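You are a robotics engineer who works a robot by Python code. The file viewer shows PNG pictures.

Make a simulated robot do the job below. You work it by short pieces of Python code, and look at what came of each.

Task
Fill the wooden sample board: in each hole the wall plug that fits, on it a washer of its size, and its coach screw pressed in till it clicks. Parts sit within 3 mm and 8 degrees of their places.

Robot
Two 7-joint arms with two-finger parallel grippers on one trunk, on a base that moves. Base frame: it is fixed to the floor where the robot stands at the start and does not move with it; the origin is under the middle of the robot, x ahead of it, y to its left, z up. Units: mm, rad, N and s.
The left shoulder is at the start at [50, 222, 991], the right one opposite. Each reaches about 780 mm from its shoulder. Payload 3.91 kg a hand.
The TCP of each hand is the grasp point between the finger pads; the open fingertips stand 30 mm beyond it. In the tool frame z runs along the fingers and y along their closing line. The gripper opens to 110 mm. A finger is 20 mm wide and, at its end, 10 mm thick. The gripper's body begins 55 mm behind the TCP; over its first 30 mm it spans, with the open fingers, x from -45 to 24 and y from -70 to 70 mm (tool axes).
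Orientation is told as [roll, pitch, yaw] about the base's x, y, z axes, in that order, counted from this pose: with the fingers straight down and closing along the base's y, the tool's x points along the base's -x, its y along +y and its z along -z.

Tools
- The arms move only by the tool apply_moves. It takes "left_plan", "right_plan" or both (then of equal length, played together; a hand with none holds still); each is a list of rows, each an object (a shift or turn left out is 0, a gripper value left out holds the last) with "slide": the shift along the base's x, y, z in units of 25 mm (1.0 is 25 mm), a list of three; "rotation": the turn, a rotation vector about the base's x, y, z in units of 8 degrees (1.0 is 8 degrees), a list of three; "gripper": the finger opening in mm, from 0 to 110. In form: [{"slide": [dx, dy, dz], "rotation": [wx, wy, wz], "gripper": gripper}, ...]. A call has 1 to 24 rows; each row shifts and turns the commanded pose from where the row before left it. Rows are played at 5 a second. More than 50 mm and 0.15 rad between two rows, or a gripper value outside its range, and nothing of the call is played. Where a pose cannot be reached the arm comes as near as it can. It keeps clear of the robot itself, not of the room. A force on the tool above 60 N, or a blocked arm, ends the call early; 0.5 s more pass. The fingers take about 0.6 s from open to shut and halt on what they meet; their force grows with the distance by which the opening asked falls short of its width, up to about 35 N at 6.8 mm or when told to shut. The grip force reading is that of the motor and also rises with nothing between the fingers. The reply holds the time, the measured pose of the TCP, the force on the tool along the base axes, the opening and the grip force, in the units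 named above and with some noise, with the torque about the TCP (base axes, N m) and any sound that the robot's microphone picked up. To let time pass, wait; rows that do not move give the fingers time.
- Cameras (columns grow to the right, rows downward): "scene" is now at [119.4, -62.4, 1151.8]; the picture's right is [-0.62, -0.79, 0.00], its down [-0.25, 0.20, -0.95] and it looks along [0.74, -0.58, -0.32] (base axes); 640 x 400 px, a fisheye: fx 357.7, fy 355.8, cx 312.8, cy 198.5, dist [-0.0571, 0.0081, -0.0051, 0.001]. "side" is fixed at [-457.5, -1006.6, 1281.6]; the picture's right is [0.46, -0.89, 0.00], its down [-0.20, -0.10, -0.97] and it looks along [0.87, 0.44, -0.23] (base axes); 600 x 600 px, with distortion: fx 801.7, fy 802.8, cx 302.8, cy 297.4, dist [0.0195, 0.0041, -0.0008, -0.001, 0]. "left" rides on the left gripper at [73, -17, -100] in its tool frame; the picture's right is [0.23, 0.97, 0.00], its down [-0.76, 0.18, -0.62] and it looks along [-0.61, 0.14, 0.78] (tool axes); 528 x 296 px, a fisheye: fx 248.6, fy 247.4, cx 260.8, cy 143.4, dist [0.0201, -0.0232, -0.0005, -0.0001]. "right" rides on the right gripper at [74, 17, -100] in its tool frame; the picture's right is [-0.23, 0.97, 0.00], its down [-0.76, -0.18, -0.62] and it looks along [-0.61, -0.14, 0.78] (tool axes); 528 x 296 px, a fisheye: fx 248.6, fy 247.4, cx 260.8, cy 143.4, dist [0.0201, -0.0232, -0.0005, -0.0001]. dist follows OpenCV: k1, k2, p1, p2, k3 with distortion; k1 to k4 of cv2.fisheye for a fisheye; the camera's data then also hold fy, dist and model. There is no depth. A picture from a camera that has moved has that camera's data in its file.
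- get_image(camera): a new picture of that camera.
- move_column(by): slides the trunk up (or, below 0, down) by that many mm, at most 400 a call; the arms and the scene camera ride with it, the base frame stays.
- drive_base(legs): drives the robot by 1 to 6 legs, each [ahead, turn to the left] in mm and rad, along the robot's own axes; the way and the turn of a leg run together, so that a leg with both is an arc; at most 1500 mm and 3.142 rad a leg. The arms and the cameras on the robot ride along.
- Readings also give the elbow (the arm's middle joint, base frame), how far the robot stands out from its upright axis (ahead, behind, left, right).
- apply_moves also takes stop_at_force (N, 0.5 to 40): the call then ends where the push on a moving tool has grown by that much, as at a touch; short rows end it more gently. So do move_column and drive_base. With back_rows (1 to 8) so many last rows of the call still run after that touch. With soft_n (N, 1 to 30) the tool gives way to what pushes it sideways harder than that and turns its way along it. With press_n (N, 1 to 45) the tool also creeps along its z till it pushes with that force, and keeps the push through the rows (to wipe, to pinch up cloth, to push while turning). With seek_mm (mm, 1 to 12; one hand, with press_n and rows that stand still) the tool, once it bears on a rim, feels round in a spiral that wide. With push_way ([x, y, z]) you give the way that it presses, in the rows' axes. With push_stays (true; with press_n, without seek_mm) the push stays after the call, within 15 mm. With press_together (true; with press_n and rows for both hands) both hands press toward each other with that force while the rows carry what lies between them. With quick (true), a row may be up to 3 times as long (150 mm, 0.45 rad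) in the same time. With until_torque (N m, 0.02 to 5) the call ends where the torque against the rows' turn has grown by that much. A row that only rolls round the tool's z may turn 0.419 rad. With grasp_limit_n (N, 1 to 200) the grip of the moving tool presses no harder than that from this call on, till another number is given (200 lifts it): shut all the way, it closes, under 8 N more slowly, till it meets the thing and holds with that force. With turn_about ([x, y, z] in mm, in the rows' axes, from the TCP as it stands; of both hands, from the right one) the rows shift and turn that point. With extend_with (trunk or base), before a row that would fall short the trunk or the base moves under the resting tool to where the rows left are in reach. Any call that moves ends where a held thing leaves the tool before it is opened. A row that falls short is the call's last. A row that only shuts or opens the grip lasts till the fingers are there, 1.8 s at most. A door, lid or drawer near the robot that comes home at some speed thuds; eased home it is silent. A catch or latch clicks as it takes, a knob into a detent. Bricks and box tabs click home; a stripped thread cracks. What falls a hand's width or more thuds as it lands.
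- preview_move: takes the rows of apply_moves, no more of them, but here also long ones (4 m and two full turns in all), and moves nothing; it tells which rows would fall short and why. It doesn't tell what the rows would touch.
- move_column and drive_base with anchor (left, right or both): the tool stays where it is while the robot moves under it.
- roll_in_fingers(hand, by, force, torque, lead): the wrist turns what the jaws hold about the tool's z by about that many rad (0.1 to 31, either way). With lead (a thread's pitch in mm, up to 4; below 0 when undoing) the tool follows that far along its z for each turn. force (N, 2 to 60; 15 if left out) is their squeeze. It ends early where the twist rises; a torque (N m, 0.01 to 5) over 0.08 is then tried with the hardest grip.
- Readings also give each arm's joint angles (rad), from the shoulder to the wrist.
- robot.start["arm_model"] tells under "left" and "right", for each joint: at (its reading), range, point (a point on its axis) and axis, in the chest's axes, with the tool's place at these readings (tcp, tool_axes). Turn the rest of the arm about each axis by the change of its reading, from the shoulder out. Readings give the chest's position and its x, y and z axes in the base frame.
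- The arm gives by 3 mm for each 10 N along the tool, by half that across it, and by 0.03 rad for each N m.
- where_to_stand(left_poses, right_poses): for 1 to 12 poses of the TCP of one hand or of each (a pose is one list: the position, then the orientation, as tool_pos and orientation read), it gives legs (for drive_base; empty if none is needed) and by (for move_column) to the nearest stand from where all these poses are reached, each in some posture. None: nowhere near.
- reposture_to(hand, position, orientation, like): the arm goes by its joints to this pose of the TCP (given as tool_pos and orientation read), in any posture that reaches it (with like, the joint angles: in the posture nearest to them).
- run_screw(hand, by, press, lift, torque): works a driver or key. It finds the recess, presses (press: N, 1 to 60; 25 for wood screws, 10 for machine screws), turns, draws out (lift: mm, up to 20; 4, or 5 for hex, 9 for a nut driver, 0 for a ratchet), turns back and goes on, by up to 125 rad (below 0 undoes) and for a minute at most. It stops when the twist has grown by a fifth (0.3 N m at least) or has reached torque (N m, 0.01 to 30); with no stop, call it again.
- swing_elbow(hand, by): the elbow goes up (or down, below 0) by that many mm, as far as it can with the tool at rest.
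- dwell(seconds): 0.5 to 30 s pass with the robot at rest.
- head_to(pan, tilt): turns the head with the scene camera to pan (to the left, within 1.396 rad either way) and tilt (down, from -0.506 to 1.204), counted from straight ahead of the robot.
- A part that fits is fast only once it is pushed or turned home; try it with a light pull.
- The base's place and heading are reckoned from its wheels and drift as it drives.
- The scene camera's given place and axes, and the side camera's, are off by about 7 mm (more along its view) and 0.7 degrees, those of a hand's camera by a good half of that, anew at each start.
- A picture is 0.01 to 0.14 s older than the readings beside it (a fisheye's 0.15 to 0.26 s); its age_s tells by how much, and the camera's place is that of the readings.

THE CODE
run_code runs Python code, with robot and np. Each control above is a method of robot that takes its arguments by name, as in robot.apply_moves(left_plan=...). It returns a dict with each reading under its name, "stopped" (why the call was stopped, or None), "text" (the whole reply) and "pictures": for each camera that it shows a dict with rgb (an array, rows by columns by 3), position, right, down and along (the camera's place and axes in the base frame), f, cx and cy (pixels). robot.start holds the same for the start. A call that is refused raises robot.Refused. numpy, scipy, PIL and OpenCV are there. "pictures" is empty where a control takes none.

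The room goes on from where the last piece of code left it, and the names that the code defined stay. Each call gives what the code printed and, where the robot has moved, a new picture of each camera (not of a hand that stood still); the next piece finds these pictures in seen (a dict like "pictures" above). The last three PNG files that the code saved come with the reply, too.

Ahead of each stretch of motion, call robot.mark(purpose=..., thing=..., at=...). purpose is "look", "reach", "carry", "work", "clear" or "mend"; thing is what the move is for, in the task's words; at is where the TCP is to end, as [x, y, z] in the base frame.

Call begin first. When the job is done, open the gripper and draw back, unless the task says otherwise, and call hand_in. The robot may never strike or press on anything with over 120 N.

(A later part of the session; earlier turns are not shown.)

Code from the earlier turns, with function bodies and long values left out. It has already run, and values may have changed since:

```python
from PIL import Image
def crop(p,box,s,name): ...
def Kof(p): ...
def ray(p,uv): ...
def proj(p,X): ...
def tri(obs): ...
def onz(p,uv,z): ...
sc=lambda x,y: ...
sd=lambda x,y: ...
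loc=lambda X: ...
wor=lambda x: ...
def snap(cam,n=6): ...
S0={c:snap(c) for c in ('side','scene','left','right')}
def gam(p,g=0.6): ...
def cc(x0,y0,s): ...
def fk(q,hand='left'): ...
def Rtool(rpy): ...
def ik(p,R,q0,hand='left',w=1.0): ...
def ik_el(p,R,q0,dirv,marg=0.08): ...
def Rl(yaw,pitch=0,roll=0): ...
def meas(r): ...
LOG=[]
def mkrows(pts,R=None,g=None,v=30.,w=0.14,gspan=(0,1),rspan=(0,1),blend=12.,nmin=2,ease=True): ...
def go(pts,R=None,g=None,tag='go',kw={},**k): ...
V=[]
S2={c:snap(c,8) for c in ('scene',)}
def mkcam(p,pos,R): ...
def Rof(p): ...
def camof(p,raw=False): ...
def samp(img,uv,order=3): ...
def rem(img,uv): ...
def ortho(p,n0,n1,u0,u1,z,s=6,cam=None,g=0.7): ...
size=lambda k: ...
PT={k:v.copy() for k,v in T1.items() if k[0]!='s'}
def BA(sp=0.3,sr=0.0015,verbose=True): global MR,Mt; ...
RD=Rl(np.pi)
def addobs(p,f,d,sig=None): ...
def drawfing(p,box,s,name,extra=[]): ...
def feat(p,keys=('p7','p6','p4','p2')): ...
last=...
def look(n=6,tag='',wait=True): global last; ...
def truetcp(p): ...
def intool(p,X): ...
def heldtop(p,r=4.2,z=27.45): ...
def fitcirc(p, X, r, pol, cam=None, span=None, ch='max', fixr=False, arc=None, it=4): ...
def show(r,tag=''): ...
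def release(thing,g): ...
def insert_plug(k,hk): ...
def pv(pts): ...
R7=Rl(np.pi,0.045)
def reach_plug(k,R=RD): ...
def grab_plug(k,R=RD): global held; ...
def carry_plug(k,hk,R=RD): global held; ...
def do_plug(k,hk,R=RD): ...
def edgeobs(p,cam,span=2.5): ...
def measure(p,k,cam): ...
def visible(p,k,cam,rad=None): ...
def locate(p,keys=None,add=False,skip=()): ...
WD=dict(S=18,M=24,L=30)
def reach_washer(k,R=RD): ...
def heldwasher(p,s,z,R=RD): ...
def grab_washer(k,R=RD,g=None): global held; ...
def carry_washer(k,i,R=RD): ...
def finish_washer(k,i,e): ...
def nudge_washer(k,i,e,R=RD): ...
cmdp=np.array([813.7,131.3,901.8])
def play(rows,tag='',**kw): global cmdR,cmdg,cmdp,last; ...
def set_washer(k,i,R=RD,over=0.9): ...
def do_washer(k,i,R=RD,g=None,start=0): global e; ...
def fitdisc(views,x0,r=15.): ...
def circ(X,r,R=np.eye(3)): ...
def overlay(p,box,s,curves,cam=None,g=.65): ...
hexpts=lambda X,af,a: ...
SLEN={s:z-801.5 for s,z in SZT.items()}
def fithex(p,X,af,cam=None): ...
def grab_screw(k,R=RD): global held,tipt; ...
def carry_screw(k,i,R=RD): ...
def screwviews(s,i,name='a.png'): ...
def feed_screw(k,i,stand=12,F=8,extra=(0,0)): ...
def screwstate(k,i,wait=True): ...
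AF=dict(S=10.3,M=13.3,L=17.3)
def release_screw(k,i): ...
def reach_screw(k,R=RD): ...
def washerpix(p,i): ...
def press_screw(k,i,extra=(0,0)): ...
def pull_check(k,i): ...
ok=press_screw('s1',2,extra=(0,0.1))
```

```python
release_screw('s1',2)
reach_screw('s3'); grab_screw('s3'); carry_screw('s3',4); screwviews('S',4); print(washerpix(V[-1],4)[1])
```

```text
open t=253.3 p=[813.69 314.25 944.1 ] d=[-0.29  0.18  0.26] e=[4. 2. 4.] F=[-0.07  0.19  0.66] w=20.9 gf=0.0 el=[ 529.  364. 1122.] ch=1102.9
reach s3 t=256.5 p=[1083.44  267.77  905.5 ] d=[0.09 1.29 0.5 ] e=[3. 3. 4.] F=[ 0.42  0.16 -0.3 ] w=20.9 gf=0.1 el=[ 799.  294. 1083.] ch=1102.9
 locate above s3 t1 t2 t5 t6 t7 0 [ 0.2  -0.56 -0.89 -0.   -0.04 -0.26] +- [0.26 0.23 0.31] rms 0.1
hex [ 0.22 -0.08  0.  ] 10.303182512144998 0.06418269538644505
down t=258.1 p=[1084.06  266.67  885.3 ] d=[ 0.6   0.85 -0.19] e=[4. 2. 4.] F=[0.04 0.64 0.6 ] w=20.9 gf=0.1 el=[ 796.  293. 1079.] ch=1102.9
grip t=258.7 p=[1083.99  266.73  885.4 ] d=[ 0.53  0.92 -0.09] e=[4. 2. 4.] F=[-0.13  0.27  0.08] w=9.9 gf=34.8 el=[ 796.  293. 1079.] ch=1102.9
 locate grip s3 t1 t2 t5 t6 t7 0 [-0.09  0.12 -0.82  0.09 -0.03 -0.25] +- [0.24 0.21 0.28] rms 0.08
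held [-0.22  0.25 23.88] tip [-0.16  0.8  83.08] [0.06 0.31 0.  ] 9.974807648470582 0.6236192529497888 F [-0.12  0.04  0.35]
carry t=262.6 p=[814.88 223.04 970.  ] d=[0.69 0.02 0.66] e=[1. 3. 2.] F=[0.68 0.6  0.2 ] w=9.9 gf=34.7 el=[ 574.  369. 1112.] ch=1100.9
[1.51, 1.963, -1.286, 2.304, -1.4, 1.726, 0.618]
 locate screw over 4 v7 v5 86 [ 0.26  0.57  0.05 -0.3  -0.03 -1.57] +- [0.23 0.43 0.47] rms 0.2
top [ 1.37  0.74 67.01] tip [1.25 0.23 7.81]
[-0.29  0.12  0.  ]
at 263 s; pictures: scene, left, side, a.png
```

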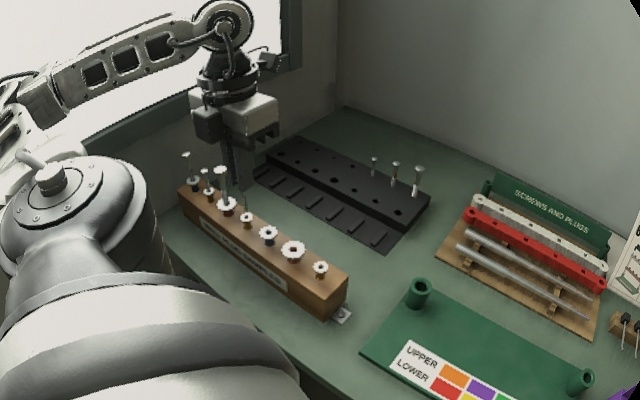

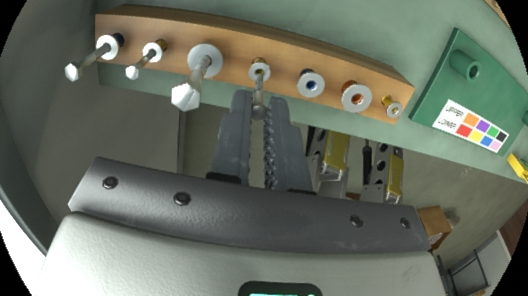

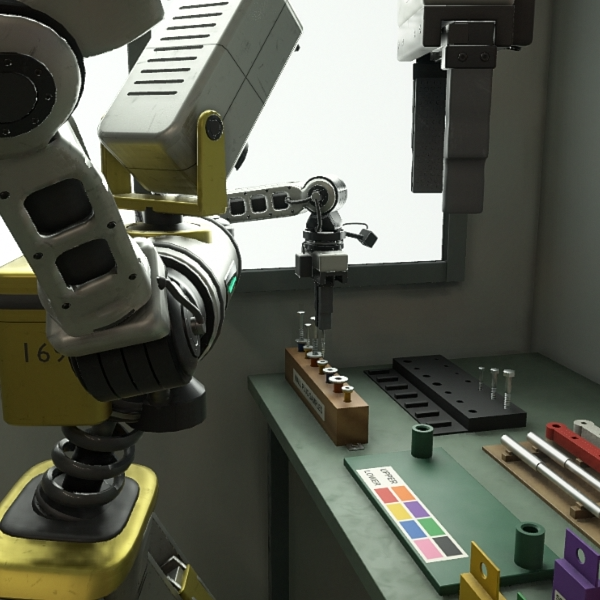

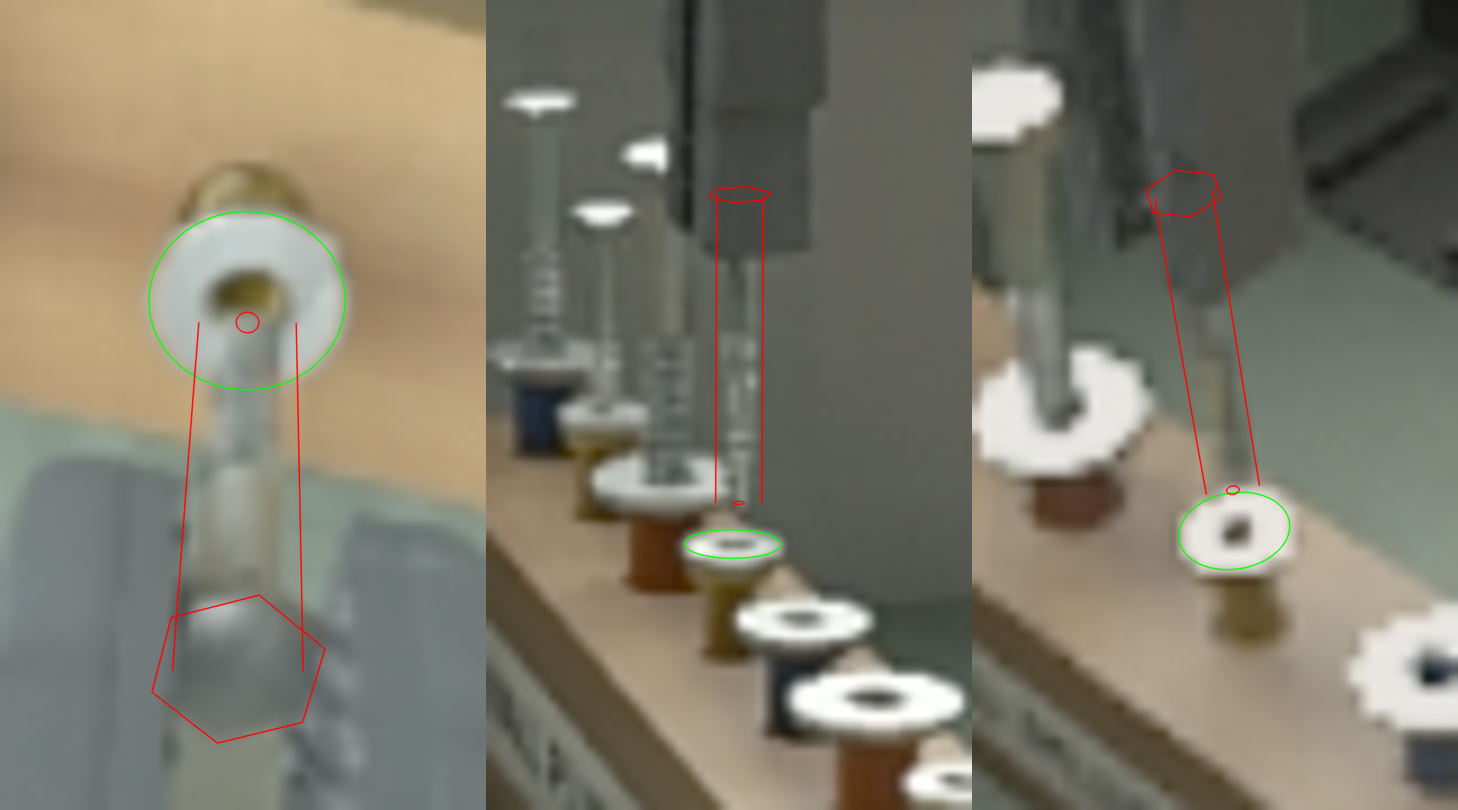

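```python
def pull_check(k,i):
    s=size(k); p0=V[-1]; a=snap('side',4); z0=truetcp(p0)[0][2]; w0=washerpix(p0,i); zr=p0['tp'][2]
    play(mkrows([[cmdp[0],cmdp[1],(zr+z0)/2+2.6]],v=4.5)+[{},{}],'pull'); screwstate(k,i,False); p1=V[-1]; b=snap('side',4); w1=washerpix(p1,i); dz=truetcp(p1)[0][2]-z0
    lb=proj(camof(p1),PT[f'v{i}'])-proj(camof(p0),PT[f'v{i}']); mv=w1[0]-w0[0]
    print('hand rose',round(dz,2),'washer moved in picture',mv,'if left behind',lb)
    play(mkrows([[cmdp[0],cmdp[1],(zr+z0)/2-2.2]],v=3)+[{},{}],'seat'); st=screwstate(k,i,False); c_=snap('side',4); print('depth',SLEN[s]-st[2])
    u,w=np.round(proj(S0['side']['cam'],PT[f'v{i}'])).astype(int)
    crop(np.hstack([gam(v)[w-42:w+22,u-22:u+22] for v in (a,b,c_)]),(0,0,132,64),9,'b.png'); return SLEN[s]-st[2]>16.4 and abs(mv[1])<abs(mv[1]-lb[1])
ok=press_screw('s3',4); print(ok)
if ok:
    release_screw('s3',4); reach_screw('s6'); grab_screw('s6'); carry_screw('s6',5); screwviews('M',5); print(washerpix(V[-1],5)[1])
```

```text
shift [-1.06 -0.14] -31.50927830877265
feed t=265.2 p=[813.29 223.66 943.  ] d=[0.16 0.78 5.17] e=[ 5. -4.  5.] F=[-0.36  0.19 14.7 ] w=9.9 gf=34.5 el=[ 567.  370. 1114.] ch=1101.2
   > heard: snap
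 t=265.7 p=[813.29 223.66 943.  ] d=[0.16 0.78 5.17] e=[ 3. -4.  5.] F=[ 0.13  0.55 14.7 ] w=9.9 gf=35.4 el=[ 567.  370. 1114.] ch=1101.0
 locate screw in 4 v7 v6 v5 74 [ 0.19 -0.42  1.39 -0.12  0.09 -1.31] +- [0.21 0.39 0.44] rms 0.46
head rel washer [-0.12  0.29 41.25] hex [-1.    1.72  0.  ] 11.38 0.81
snap True depth 17.951848937640875
pull t=266.5 p=[813.46 224.31 946.5 ] d=[0.34 1.43 0.21] e=[2. 2. 3.] F=[ 1.   -0.39  0.29] w=9.9 gf=35.1 el=[ 567.  370. 1114.] ch=1101.4
 t=266.5 p=[813.46 224.31 946.5 ] d=[0.34 1.43 0.21] e=[2. 2. 3.] F=[ 1.   -0.39  0.29] w=9.9 gf=35.1 el=[ 567.  370. 1114.] ch=1101.4
 locate screw in 4 v6 v5 74 [-0.14 -0.64  0.26 -0.24  0.06 -1.01] +- [0.22 0.4  0.45] rms 0.42
head rel washer [-0.41  0.69 43.63] hex [-0.74  0.49  0.  ] 11.32 1.53
hand rose 2.38 washer moved in picture [-0.19 -0.12] if left behind [ 0.64 -1.88]
seat t=267.4 p=[814.15 224.77 943.9 ] d=[1.02 1.89 2.41] e=[2. 2. 3.] F=[0.13 0.43 5.67] w=9.9 gf=35.2 el=[ 567.  370. 1114.] ch=1101.6
 t=267.4 p=[814.15 224.77 943.9 ] d=[1.02 1.89 2.41] e=[2. 2. 3.] F=[0.13 0.43 5.67] w=9.9 gf=35.2 el=[ 567.  370. 1114.] ch=1101.6
 locate screw in 4 v7 v6 74 [-0.66 -0.76  0.78 -0.09  0.11 -0.48] +- [0.21 0.49 0.43] rms 0.51
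head rel washer [-0.25  1.03 41.55] hex [-0.93  0.32  0.  ] 11.57 0.82
depth 17.65395358059277
True
open t=268.3 p=[813.2  225.22 943.4 ] d=[0.08 2.34 0.2 ] e=[2. 2. 3.] F=[ 0.59 -0.54 -0.4 ] w=20.8 gf=0.0 el=[ 567.  370. 1114.] ch=1101.4
reach s6 t=271.6 p=[1082.39  130.27  915.6 ] d=[0.15 1.73 0.6 ] e=[2. 4. 1.] F=[-0.3   0.41 -0.2 ] w=23.9 gf=0.0 el=[ 822.  258. 1082.] ch=1100.8
 locate above s6 t1 t2 t3 t4 0 [-0.1  -0.7  -0.93 -0.3  -0.03 -0.14] +- [0.52 0.46 0.7 ] rms 0.09
hex [ 0.28 -0.53  0.  ] 13.192061121968178 0.22605111054365779
down t=273.2 p=[1082.11  128.91  896.  ] d=[-0.25  1.6   0.97] e=[2. 2. 1.] F=[-0.16  0.42 -0.5 ] w=23.9 gf=0.0 el=[ 826.  261. 1077.] ch=1100.8
grip t=273.7 p=[1082.03  128.98  896.  ] d=[-0.32  1.66  0.97] e=[2. 2. 3.] F=[0.35 0.03 0.1 ] w=13.5 gf=34.7 el=[ 825.  259. 1076.] ch=1100.8
 locate grip s6 t1 t2 t3 t4 t5 0 [ 0.55 -0.26 -1.08 -0.48 -0.06 -0.42] +- [0.4  0.28 0.49] rms 0.1
held [-0.01  0.28 23.12] tip [ 0.11  1.04 93.42] [0.01 0.51 0.  ] 12.915982419981734 0.29150123385758864 F [0.1  0.69 0.69]
carry t=277.5 p=[813.59 178.86 980.5 ] d=[0.16 1.68 0.45] e=[2. 2. 1.] F=[-0.78  0.03  0.2 ] w=13.5 gf=34.3 el=[ 609.  373. 1108.] ch=1100.7
[1.571, 1.836, -1.271, 2.382, -1.349, 1.78, 0.829]
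 locate screw over 5 v6 84 [ 0.16 -0.97  0.67 -0.01  0.03  0.17] +- [0.24 0.46 0.53] rms 0.62
top [ 1.22  0.85 78.71] tip [1.06 0.23 8.41]
[-0.09  0.35  0.  ]
at 278 s; pictures: scene, left, side, b.png, a.png
```

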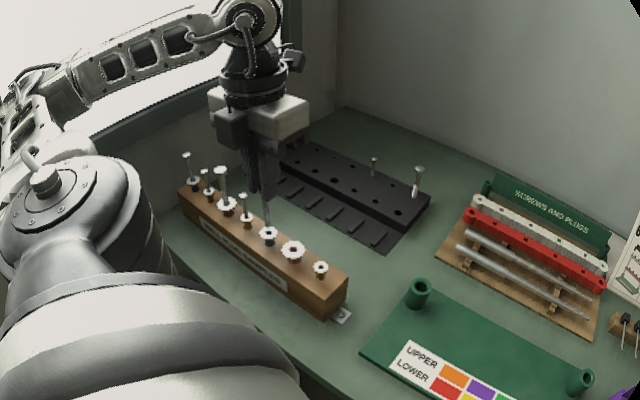

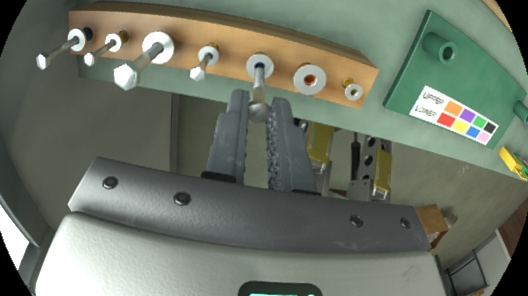

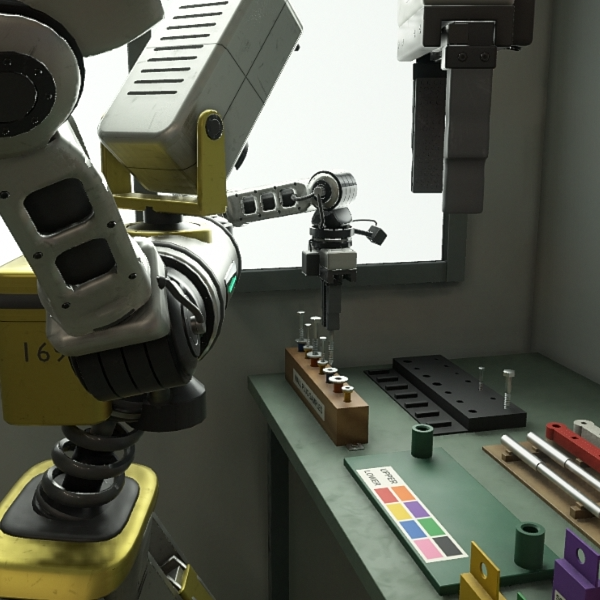

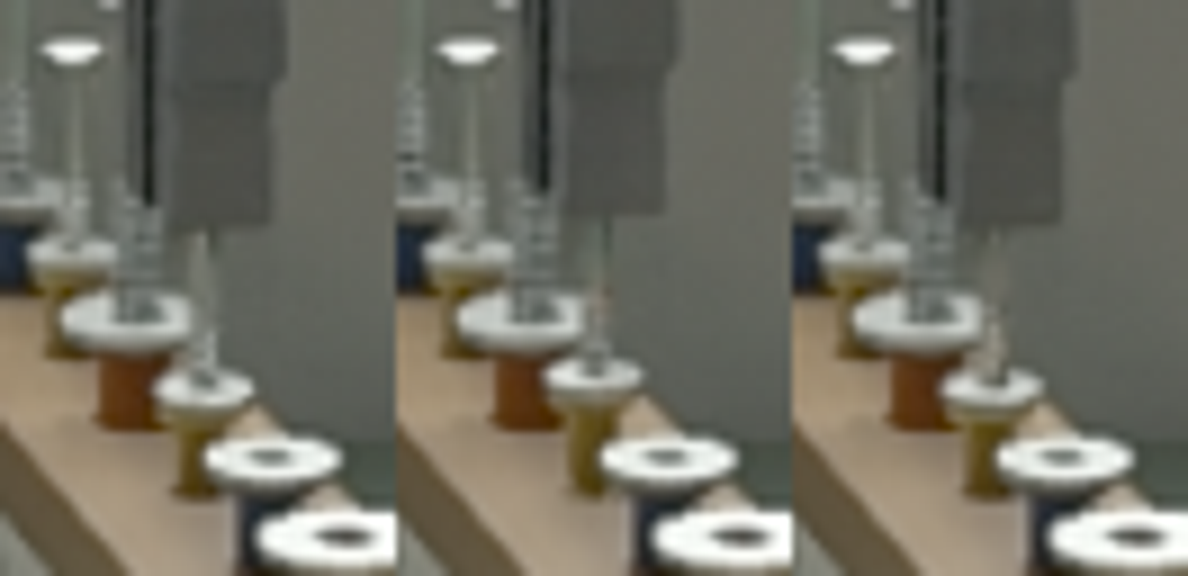

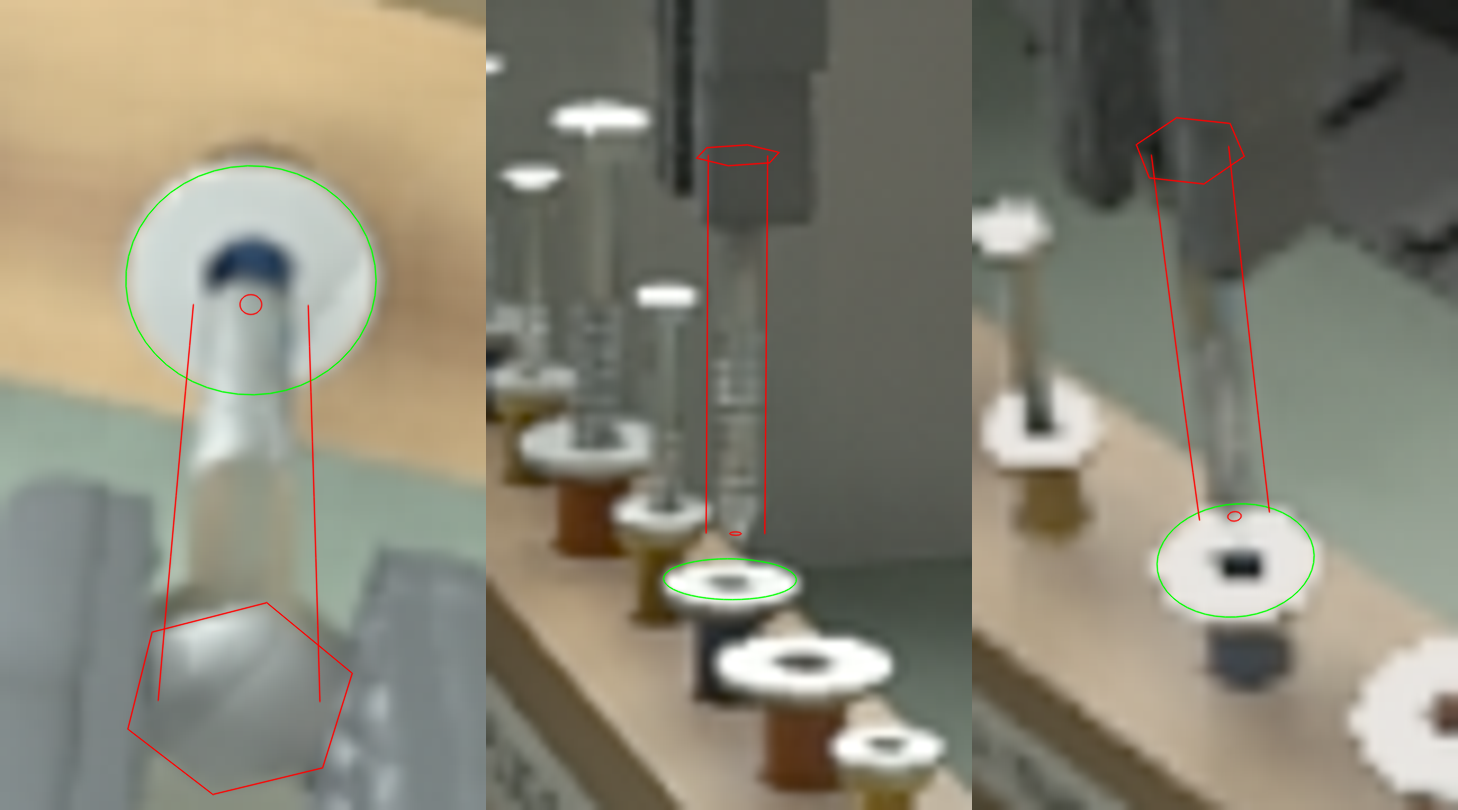

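```python
ok=press_screw('s6',5,extra=(0,-0.3)); print(ok)
if ok:
    release_screw('s6',5); cmdp=cmdp+[0.4,0.8,0]
    reach_screw('s7'); grab_screw('s7'); carry_screw('s7',6); screwviews('L',6); print(washerpix(V[-1],6)[1])
```

```text
shift [-0.87 -0.45] -32.11168684227903
feed t=280.1 p=[813.43 177.93 954.1 ] d=[0.86 1.2  6.16] e=[ 2. -3.  1.] F=[-0.08  0.21 15.1 ] w=13.5 gf=34.9 el=[ 600.  371. 1110.] ch=1101.8
   > heard: snap
 t=280.6 p=[813.5 178.  954.1] d=[0.93 1.27 6.16] e=[ 2. -2.  1.] F=[-0.18 -0.13 15.16] w=13.5 gf=34.5 el=[ 600.  371. 1110.] ch=1101.6
 locate screw in 5 v7 76 [-0.15 -0.5   0.78 -0.09  0.06  0.  ] +- [0.23 0.49 0.48] rms 0.12
head rel washer [ 0.46  0.36 52.13] hex [ 0.08 -0.97  0.  ] 13.2 0.91
snap True depth 18.169537369332147
pull t=281.8 p=[812.77 178.39 956.6 ] d=[ 0.2   1.66 -0.49] e=[1. 2. 2.] F=[-0.3  -0.43 -0.14] w=13.5 gf=35.3 el=[ 599.  370. 1112.] ch=1102.2
 t=281.8 p=[812.77 178.39 956.6 ] d=[ 0.2   1.66 -0.49] e=[1. 2. 2.] F=[-0.3  -0.43 -0.14] w=13.5 gf=35.3 el=[ 599.  370. 1112.] ch=1102.2
 locate screw in 5 v7 v6 75 [ 0.39 -0.61  1.06 -0.    0.09 -0.18] +- [0.23 0.41 0.49] rms 0.39
head rel washer [ 0.17  0.62 54.91] hex [ 1.06 -0.2   0.  ] 11.93 0.93
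hand rose 2.78 washer moved in picture [0.15 0.03] if left behind [ 0.42 -1.93]
seat t=282.7 p=[812.31 177.59 954.2 ] d=[-0.25  0.85  1.91] e=[2. 2. 1.] F=[-0.66 -0.18  4.06] w=13.5 gf=34.7 el=[ 602.  371. 1110.] ch=1102.3
 t=282.7 p=[812.31 177.59 954.2 ] d=[-0.25  0.85  1.91] e=[2. 2. 1.] F=[-0.66 -0.18  4.06] w=13.5 gf=34.7 el=[ 602.  371. 1110.] ch=1102.3
 locate screw in 5 v6 75 [ 0.68 -0.2   0.88  0.26  0.05  0.43] +- [0.23 0.44 0.49] rms 0.59
head rel washer [ 0.02  0.26 52.32] hex [ 1.22 -0.34  0.  ] 11.97 0.77
depth 17.975640919192983
True
open t=283.7 p=[812.17 177.58 954.4 ] d=[-0.39  0.85  2.11] e=[2. 2. 1.] F=[0.13 0.27 0.33] w=24.6 gf=0.1 el=[ 602.  371. 1110.] ch=1102.2
reach s7 t=286.9 p=[1081.5    83.99  924.9 ] d=[-0.35  1.45 -0.4 ] e=[1. 3. 2.] F=[-0.16  0.42  0.3 ] w=28.7 gf=0.1 el=[ 841.  242. 1082.] ch=1102.9
 locate above s7 t1 t2 t3 t4 t5 t7 0 [ 0.12 -0.5   0.32  0.34  0.    0.13] +- [0.34 0.27 0.44] rms 0.09
hex [ 0.2  -0.07  0.  ] 17.19708128699728 0.12217161607942906
down t=288.4 p=[1082.07   82.53  905.9 ] d=[-0.31  0.75  0.62] e=[2. 2. 2.] F=[-0.64  0.04  0.7 ] w=28.7 gf=0.1 el=[ 841.  237. 1080.] ch=1102.9
grip t=289.0 p=[1081.84   82.87  905.8 ] d=[-0.54  1.09  0.52] e=[1. 2. 2.] F=[0.16 0.24 0.1 ] w=18.4 gf=35.0 el=[ 842.  239. 1076.] ch=1102.9
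 locate grip s7 t1 t2 t3 t4 t5 t6 0 [ 0.92 -1.03  0.46  0.23 -0.03  0.05] +- [0.38 0.28 0.48] rms 0.07
held [-0.72 -0.01 23.16] tip [ -0.51  -0.5  104.76] [-0.05 -0.59  0.  ] 17.103821695050232 0.27712853420195316 F [ 0.3   0.12 -0.05]
carry t=292.9 p=[813.33 131.33 991.2 ] d=[-0.8   0.81  0.08] e=[2. 2. 2.] F=[-0.02 -0.92  0.2 ] w=18.4 gf=34.6 el=[ 659.  362. 1110.] ch=1101.8
[1.548, 1.665, -1.187, 2.428, -1.292, 1.806, 1.058]
 locate screw over 6 v7 80 [ 0.71  0.01  0.75  0.06 -0.09  0.01] +- [0.26 0.46 0.58] rms 0.16
top [ 0.51  0.73 89.43] tip [0.57 1.39 7.83]
[-1.3  -0.08  0.  ]
at 293 s; pictures: scene, left, side, b.png, a.png
```

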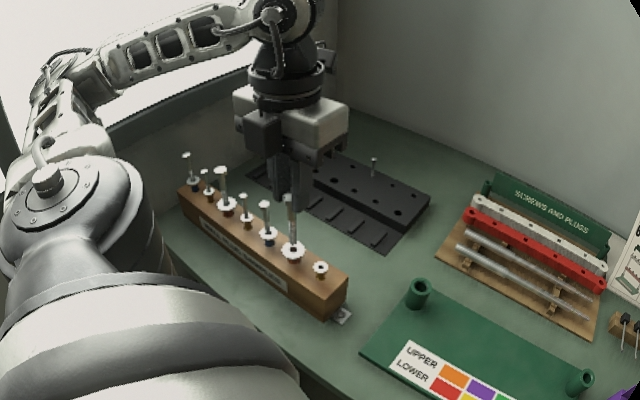

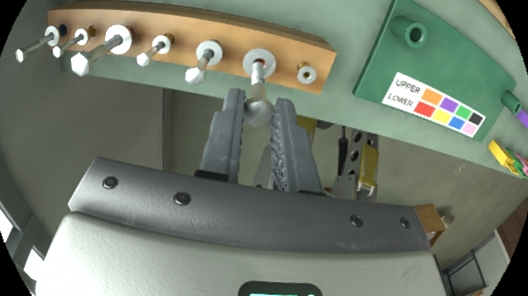

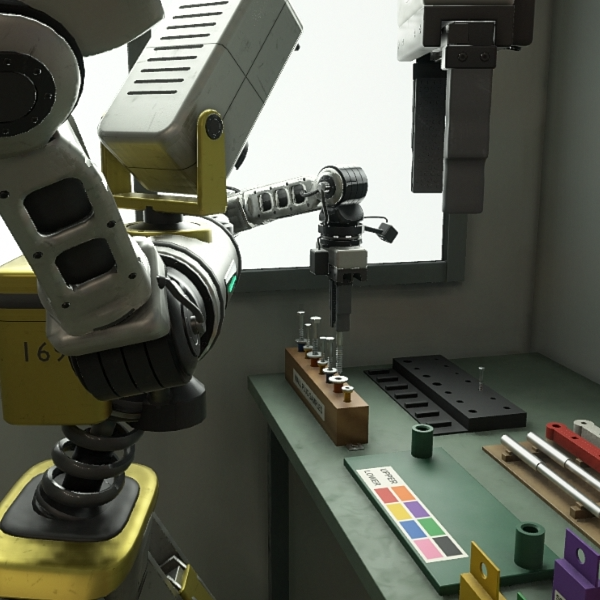

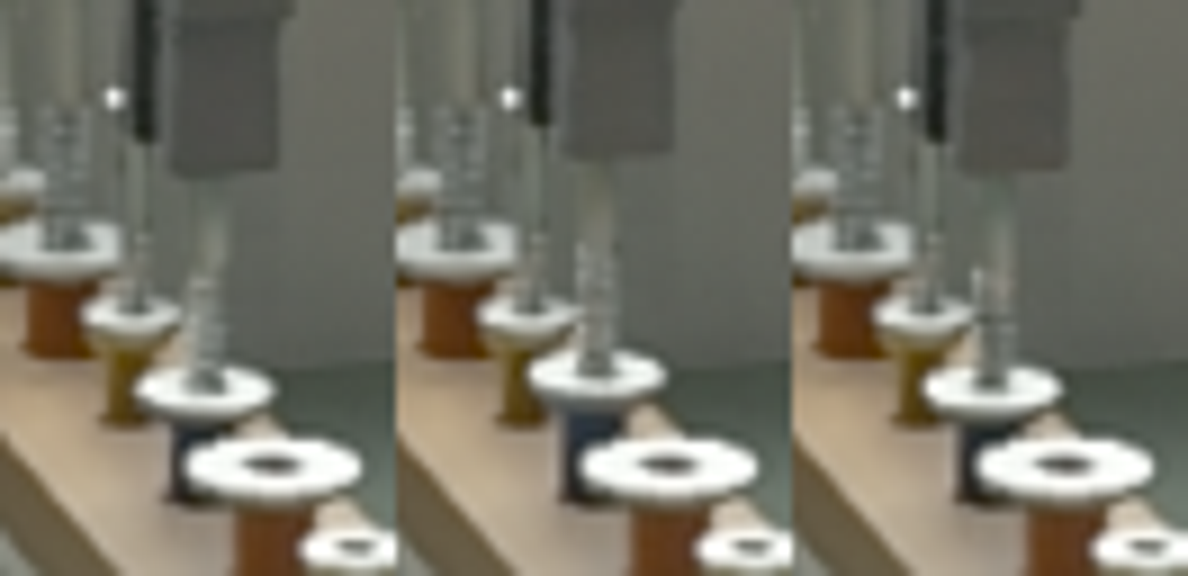

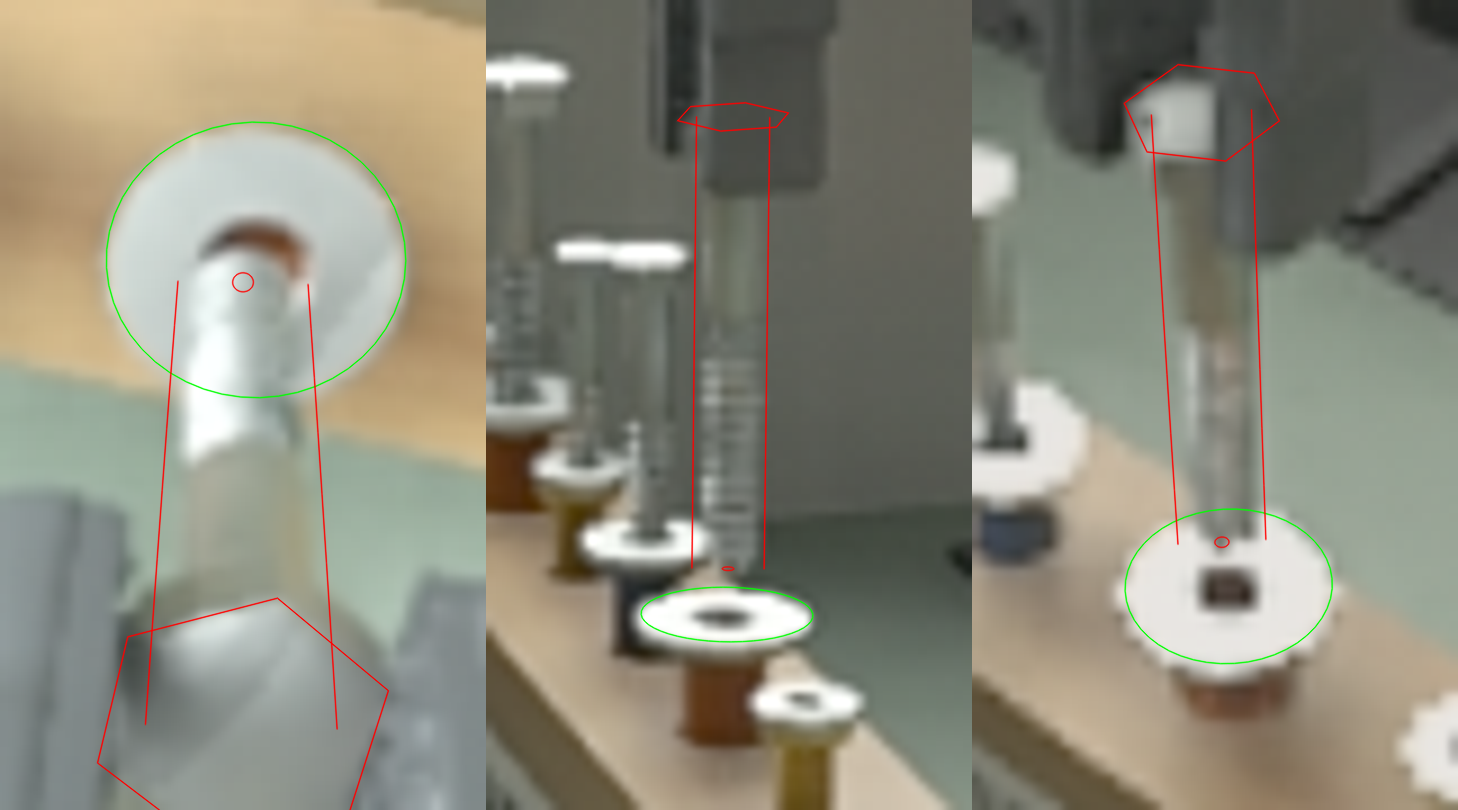

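```python
ok=press_screw('s7',6,extra=(-0.4,0)); print(ok)
if ok:
    release_screw('s7',6)
    reach_screw('s5',R7); grab_screw('s5',R7); carry_screw('s5',7,R7); screwviews('S',7); print(washerpix(V[-1],7)[1])
```

```text
shift [-0.99 -0.73] -31.527904031867706
feed t=295.5 p=[813.62 129.86 966.2 ] d=[0.48 0.07 6.6 ] e=[2. 0. 2.] F=[-1.93  1.6  14.9 ] w=18.4 gf=35.5 el=[ 656.  363. 1109.] ch=1103.1
   > heard: snap
 t=296.0 p=[813.62 129.86 966.2 ] d=[0.48 0.07 6.6 ] e=[ 5. -1.  4.] F=[-0.96  0.34 13.13] w=18.4 gf=35.1 el=[ 656.  363. 1109.] ch=1103.0
 locate screw in 6 v7 70 [-0.03 -0.5   0.05 -0.51 -0.02 -1.  ] +- [0.26 0.47 0.6 ] rms 0.21
head rel washer [-0.02 -1.06 63.72] hex [0.35 0.28 0.  ] 16.6 0.35
snap True depth 17.8769690367684
pull t=297.3 p=[812.91 129.96 969.3 ] d=[-0.24  0.17  0.48] e=[3. 1. 4.] F=[ 0.34  0.39 -0.91] w=18.4 gf=35.4 el=[ 655.  365. 1110.] ch=1102.3
 t=297.3 p=[812.91 129.96 969.3 ] d=[-0.24  0.17  0.48] e=[3. 1. 4.] F=[ 0.34  0.39 -0.91] w=18.4 gf=35.4 el=[ 655.  365. 1110.] ch=1102.3
 locate screw in 6 v7 78 [ 0.27  0.3   0.47 -0.65  0.03 -1.77] +- [0.26 0.47 0.57] rms 0.3
head rel washer [-0.48 -0.21 67.24] hex [0.34 0.03 0.  ] 16.72 0.55
hand rose 3.52 washer moved in picture [ 0.3  -0.42] if left behind [ 1.06 -2.07]
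seat t=298.2 p=[814.3  131.81 966.1 ] d=[1.15 2.01 2.08] e=[ 3. -1.  4.] F=[ 0.18 -0.42  1.12] w=18.4 gf=34.9 el=[ 655.  365. 1110.] ch=1102.3
 t=298.2 p=[814.3  131.81 966.1 ] d=[1.15 2.01 2.08] e=[ 3. -1.  4.] F=[ 0.18 -0.42  1.12] w=18.4 gf=34.9 el=[ 655.  365. 1110.] ch=1102.3
 locate screw in 6  70 [-0.87 -1.79  0.84 -0.61  0.05 -1.39] +- [0.26 0.65 0.58] rms 
head rel washer [-0.19 -0.45 64.41] hex [0.33 0.26 0.  ] 16.7 0.29
depth 17.18516868698771
True
open t=298.8 p=[812.54 130.16 965.7 ] d=[-0.6   0.36  1.68] e=[ 3. -1.  4.] F=[-0.15 -0.16  0.64] w=28.3 gf=0.0 el=[ 655.  365. 1110.] ch=1102.3
reach s5 t=301.9 p=[1084.14  175.12  905.6 ] d=[0.35 0.72 0.62] e=[-0.  3.  0.] F=[0.49 0.1  0.1 ] w=21.2 gf=0.1 el=[ 819.  269. 1083.] ch=1101.9
 locate above s5 t1 t2 t3 t4 t7 0 [-0.04 -0.38 -0.15 -0.43 -0.   -0.49] +- [0.28 0.23 0.33] rms 0.1
hex [0.12 0.09 0.  ] 10.299715267038973 0.08251800947833754
down t=303.5 p=[1085.44  173.27  885.7 ] d=[ 1.41 -0.79  1.5 ] e=[2. 0. 1.] F=[ 0.28  0.16 -0.2 ] w=21.2 gf=0.0 el=[ 821.  267. 1077.] ch=1101.9
grip t=304.1 p=[1085.37  173.2   885.8 ] d=[ 1.34 -0.87  1.6 ] e=[0. 0. 1.] F=[ 0.43 -0.03  0.42] w=10.1 gf=35.0 el=[ 821.  267. 1077.] ch=1101.9
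 locate grip s5 t1 t2 t3 t4 t7 0 [-0.33  0.89 -0.85  0.23 -0.02  0.04] +- [0.27 0.21 0.29] rms 0.09
held [-0.95  0.28 24.32] tip [ 1.53 -0.38 83.47] [ 0.18 -0.67  0.  ] 9.92939001739453 0.575012070544056 F [-0.41  0.21  0.32]
carry t=308.1 p=[815.86  86.   971.3 ] d=[1.09 0.51 1.63] e=[2. 0. 1.] F=[ 0.17 -0.56  0.1 ] w=10.1 gf=35.4 el=[ 712.  349. 1104.] ch=1101.9
[1.478, 1.477, -1.206, 2.438, -1.321, 1.77, 1.248]
 locate screw over 7  67 [-0.39 -1.    0.2  -0.28  0.02 -0.33] +- [0.3  0.67 0.66] rms 
top [ 1.2  -0.45 68.32] tip [1.01 0.31 9.12]
[-0.47 -0.85  0.  ]
at 309 s; pictures: scene, left, side, b.png, a.png
```

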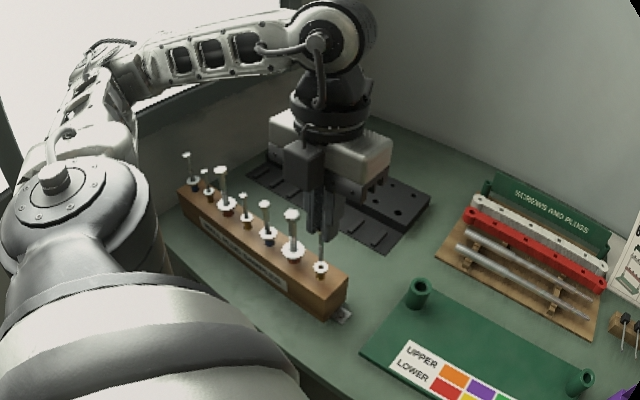

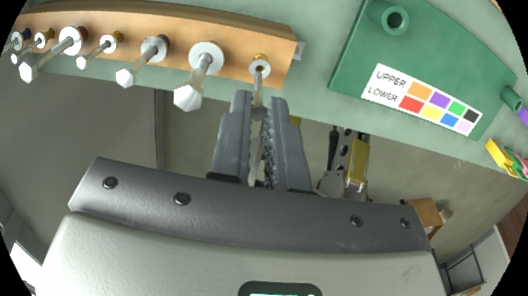

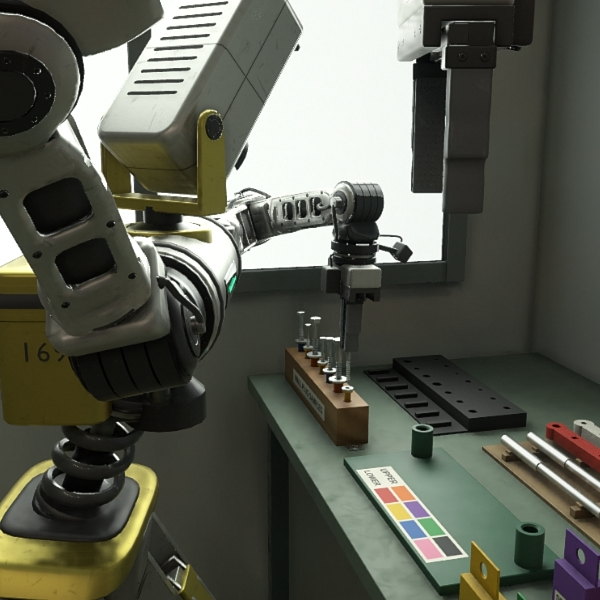

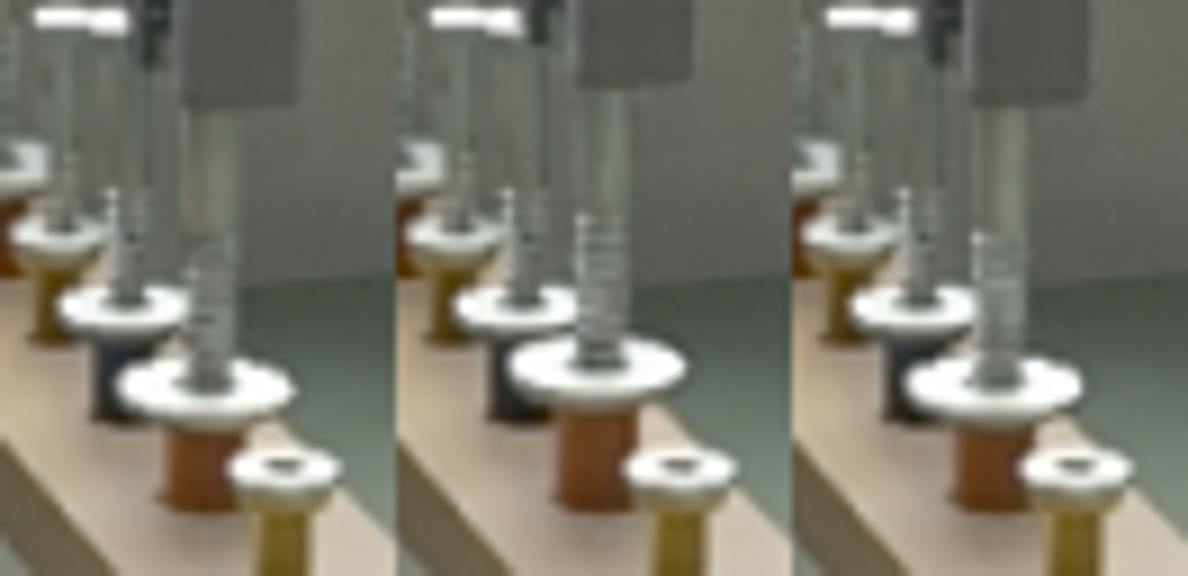

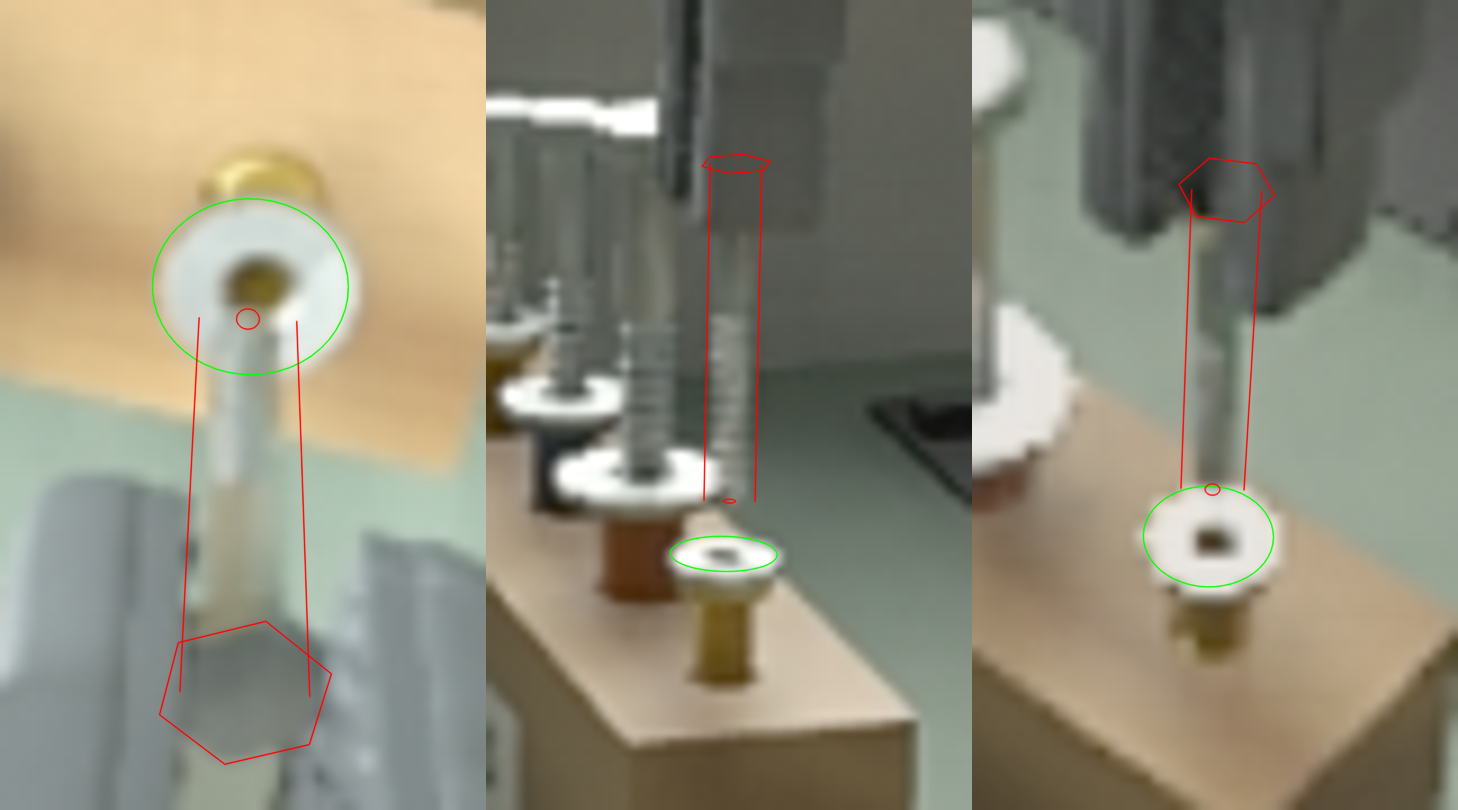

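```python
ok=press_screw('s5',7,extra=(-0.05,-0.8)); print(ok)
```

```text
shift [-0.94 -1.02] -32.821199624929136
feed t=310.6 p=[814.05  85.34 943.4 ] d=[0.23 0.87 6.55] e=[ 0. -6.  2.] F=[-0.14 -0.01 17.  ] w=10.1 gf=35.3 el=[ 712.  351. 1101.] ch=1102.6
   > heard: snap
 t=311.1 p=[814.2   85.35 943.4 ] d=[0.37 0.87 6.55] e=[ 0. -6.  2.] F=[-0.32  0.1  16.27] w=10.1 gf=35.6 el=[ 712.  351. 1101.] ch=1102.5
 locate screw in 7  58 [ 0.37 -1.41  1.16 -0.25  0.03 -0.59] +- [0.29 0.67 0.62] rms 
head rel washer [ 0.44 -1.57 41.08] hex [-2.53  1.02  0.  ] 10.75 1.15
snap True depth 18.124699701317354
pull t=312.4 p=[814.97  85.46 948.  ] d=[1.14 0.99 1.42] e=[4. 0. 1.] F=[ 0.05  0.21 -0.76] w=10.1 gf=35.4 el=[ 711.  345. 1100.] ch=1101.2
 t=312.4 p=[814.97  85.46 948.  ] d=[1.14 0.99 1.42] e=[4. 0. 1.] F=[ 0.05  0.21 -0.76] w=10.1 gf=35.4 el=[ 711.  345. 1100.] ch=1101.2
 locate screw in 7  57 [-0.16 -1.85 -0.21 -0.64 -0.02 -0.91] +- [0.29 0.68 0.61] rms 
head rel washer [ 0.54 -1.81 44.32] hex [-4.28  1.68  0.  ] 10.43 1.18
hand rose 3.23 washer moved in picture [ 0.02 -0.26] if left behind [ 0.04 -2.17]
seat t=313.3 p=[814.49  83.88 943.5 ] d=[ 0.66 -0.6   1.72] e=[4. 0. 1.] F=[ 0.   -0.55  5.39] w=10.1 gf=34.8 el=[ 711.  345. 1100.] ch=1101.3
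 t=313.3 p=[814.49  83.88 943.5 ] d=[ 0.66 -0.6   1.72] e=[4. 0. 1.] F=[ 0.   -0.55  5.39] w=10.1 gf=34.8 el=[ 711.  345. 1100.] ch=1101.3
 locate screw in 7  58 [ 0.39 -0.71  0.93 -0.48  0.03 -0.92] +- [0.29 0.66 0.62] rms 
head rel washer [ 0.6  -2.24 40.96] hex [-4.63  1.66  0.  ] 10.56 0.93
depth 18.240878523858896
True
at 313 s; pictures: scene, left, side, b.png
```

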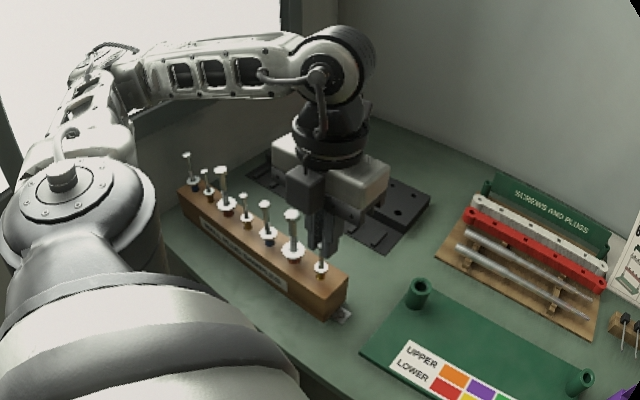

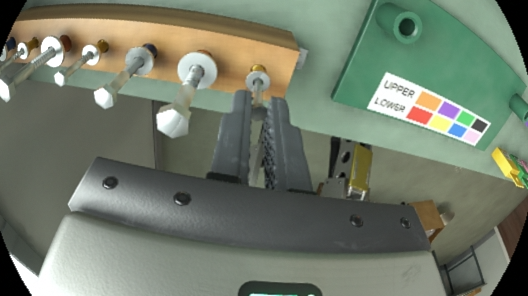

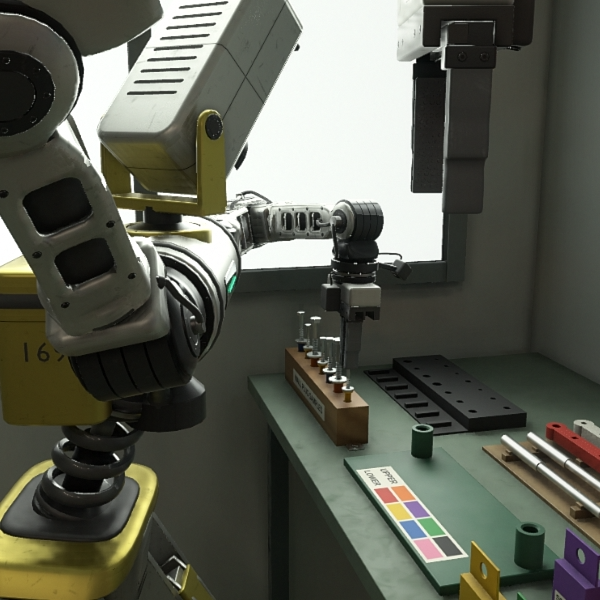

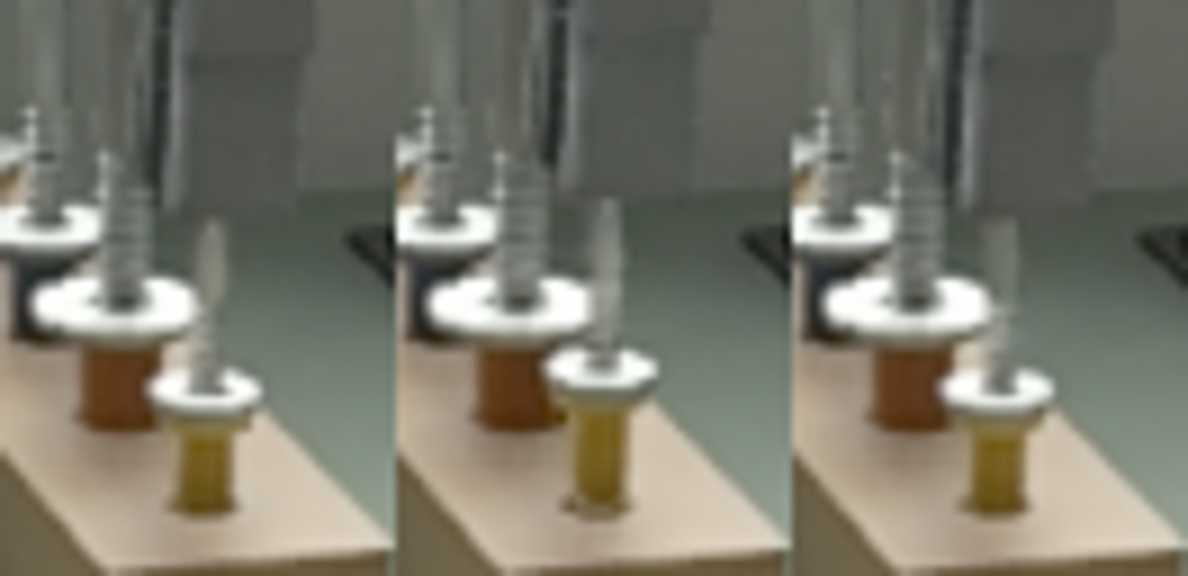

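```python
release_screw('s5',7)
end=np.array([885,70,1050.]); robot.mark(purpose='clear',thing='sample board',at=list(wor(end)))
r=go([cmdp+[0,0,50],end],RD,g=80,gspan=(0.55,1),rspan=(0.3,1),v=22,blend=20,tag='clear')
p=look(tag='final',n=8); locate(p); Sa=snap('side',8); Sb=snap('scene',8)
c2=dict(S2['scene']['cam']); c2['position']=c2['position']+loc(Sb['position']-S2['scene']['position'])
cv=[]
for i in range(1,8):
    s=size(f'h{i}'); W=PT[f'h{i}']+[0,0,21.4]; Hd=W+[0,0,SLEN[s]-17.1]
    cv+=[(circ(W,WD[s]/2),(0,255,0)),(hexpts(Hd,AF[s],np.pi/6),(255,0,0))]
    X,af,e_=fithex(p,Hd,AF[s]); X2,af2,e2=fithex(Sb,Hd,AF[s],c2)
    Y,er=tri([(camof(p),proj(camof(p),X)),(c2,proj(c2,X2))]); print(i,s,'head off its place: hand cam',X-Hd,round(e_,2),'head cam',X2-Hd,round(e2,2),'both',Y-Hd)
Image.fromarray(overlay(p,(30,50,290,160),6,cv,g=.8)).save('a.png')
Image.fromarray(overlay(Sa,(275,295,385,425),8,cv,S0['side']['cam'])).save('b.png')
Image.fromarray(overlay(Sb,(165,135,365,305),6,cv,c2)).save('c.png')
```

```text
open t=314.3 p=[814.42  83.8  943.9 ] d=[ 0.59 -0.67  2.12] e=[4. 0. 1.] F=[ 0.   -0.13  0.66] w=21.0 gf=0.1 el=[ 711.  345. 1100.] ch=1101.2
clear t=316.6 p=[ 885.05   70.95 1052.2 ] d=[0.05 0.95 2.2 ] e=[1. 2. 2.] F=[-1.28 -1.27  0.6 ] w=79.6 gf=0.0 el=[ 778.  309. 1120.] ch=1101.6
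 locate final  75 [ 0.83 -0.74  1.46 -0.13  0.03 -0.53] +- [0.41 0.62 0.72] rms 
1 M head off its place: hand cam [-1.12  0.39  0.  ] 0.3 head cam [-1.58 -0.53  0.  ] 0.76 both [-1.2   0.43 -0.35]
2 S head off its place: hand cam [-0.63 -0.95  0.  ] 0.56 head cam [-1.33 -2.61  0.  ] 0.73 both [-0.71 -1.03 -0.61]
3 L head off its place: hand cam [ 0.2  -0.51  0.  ] 0.18 head cam [ 0.7  -1.37  0.  ] 0.15 both [ 0.62 -1.18  0.27]
4 S head off its place: hand cam [0.85 0.3  0.  ] 0.75 head cam [ 0.06 -1.35  0.  ] 0.23 both [ 0.7   0.13 -0.75]
5 M head off its place: hand cam [-0.61  0.51  0.  ] 0.33 head cam [-0.63  0.02  0.  ] 0.22 both [-0.55  0.34 -0.09]
6 L head off its place: hand cam [-0.44 -3.14  0.  ] 1.64 head cam [-0.46 -1.39  0.  ] 0.33 both [-0.68 -2.49  0.31]
7 S head off its place: hand cam [ 0.96 -0.77  0.  ] 0.7 head cam [-0.93 -0.62  0.  ] 0.55 both [-0.01 -0.4  -1.18]
at 317 s; pictures: scene, left, side, a.png, b.png, c.png
```

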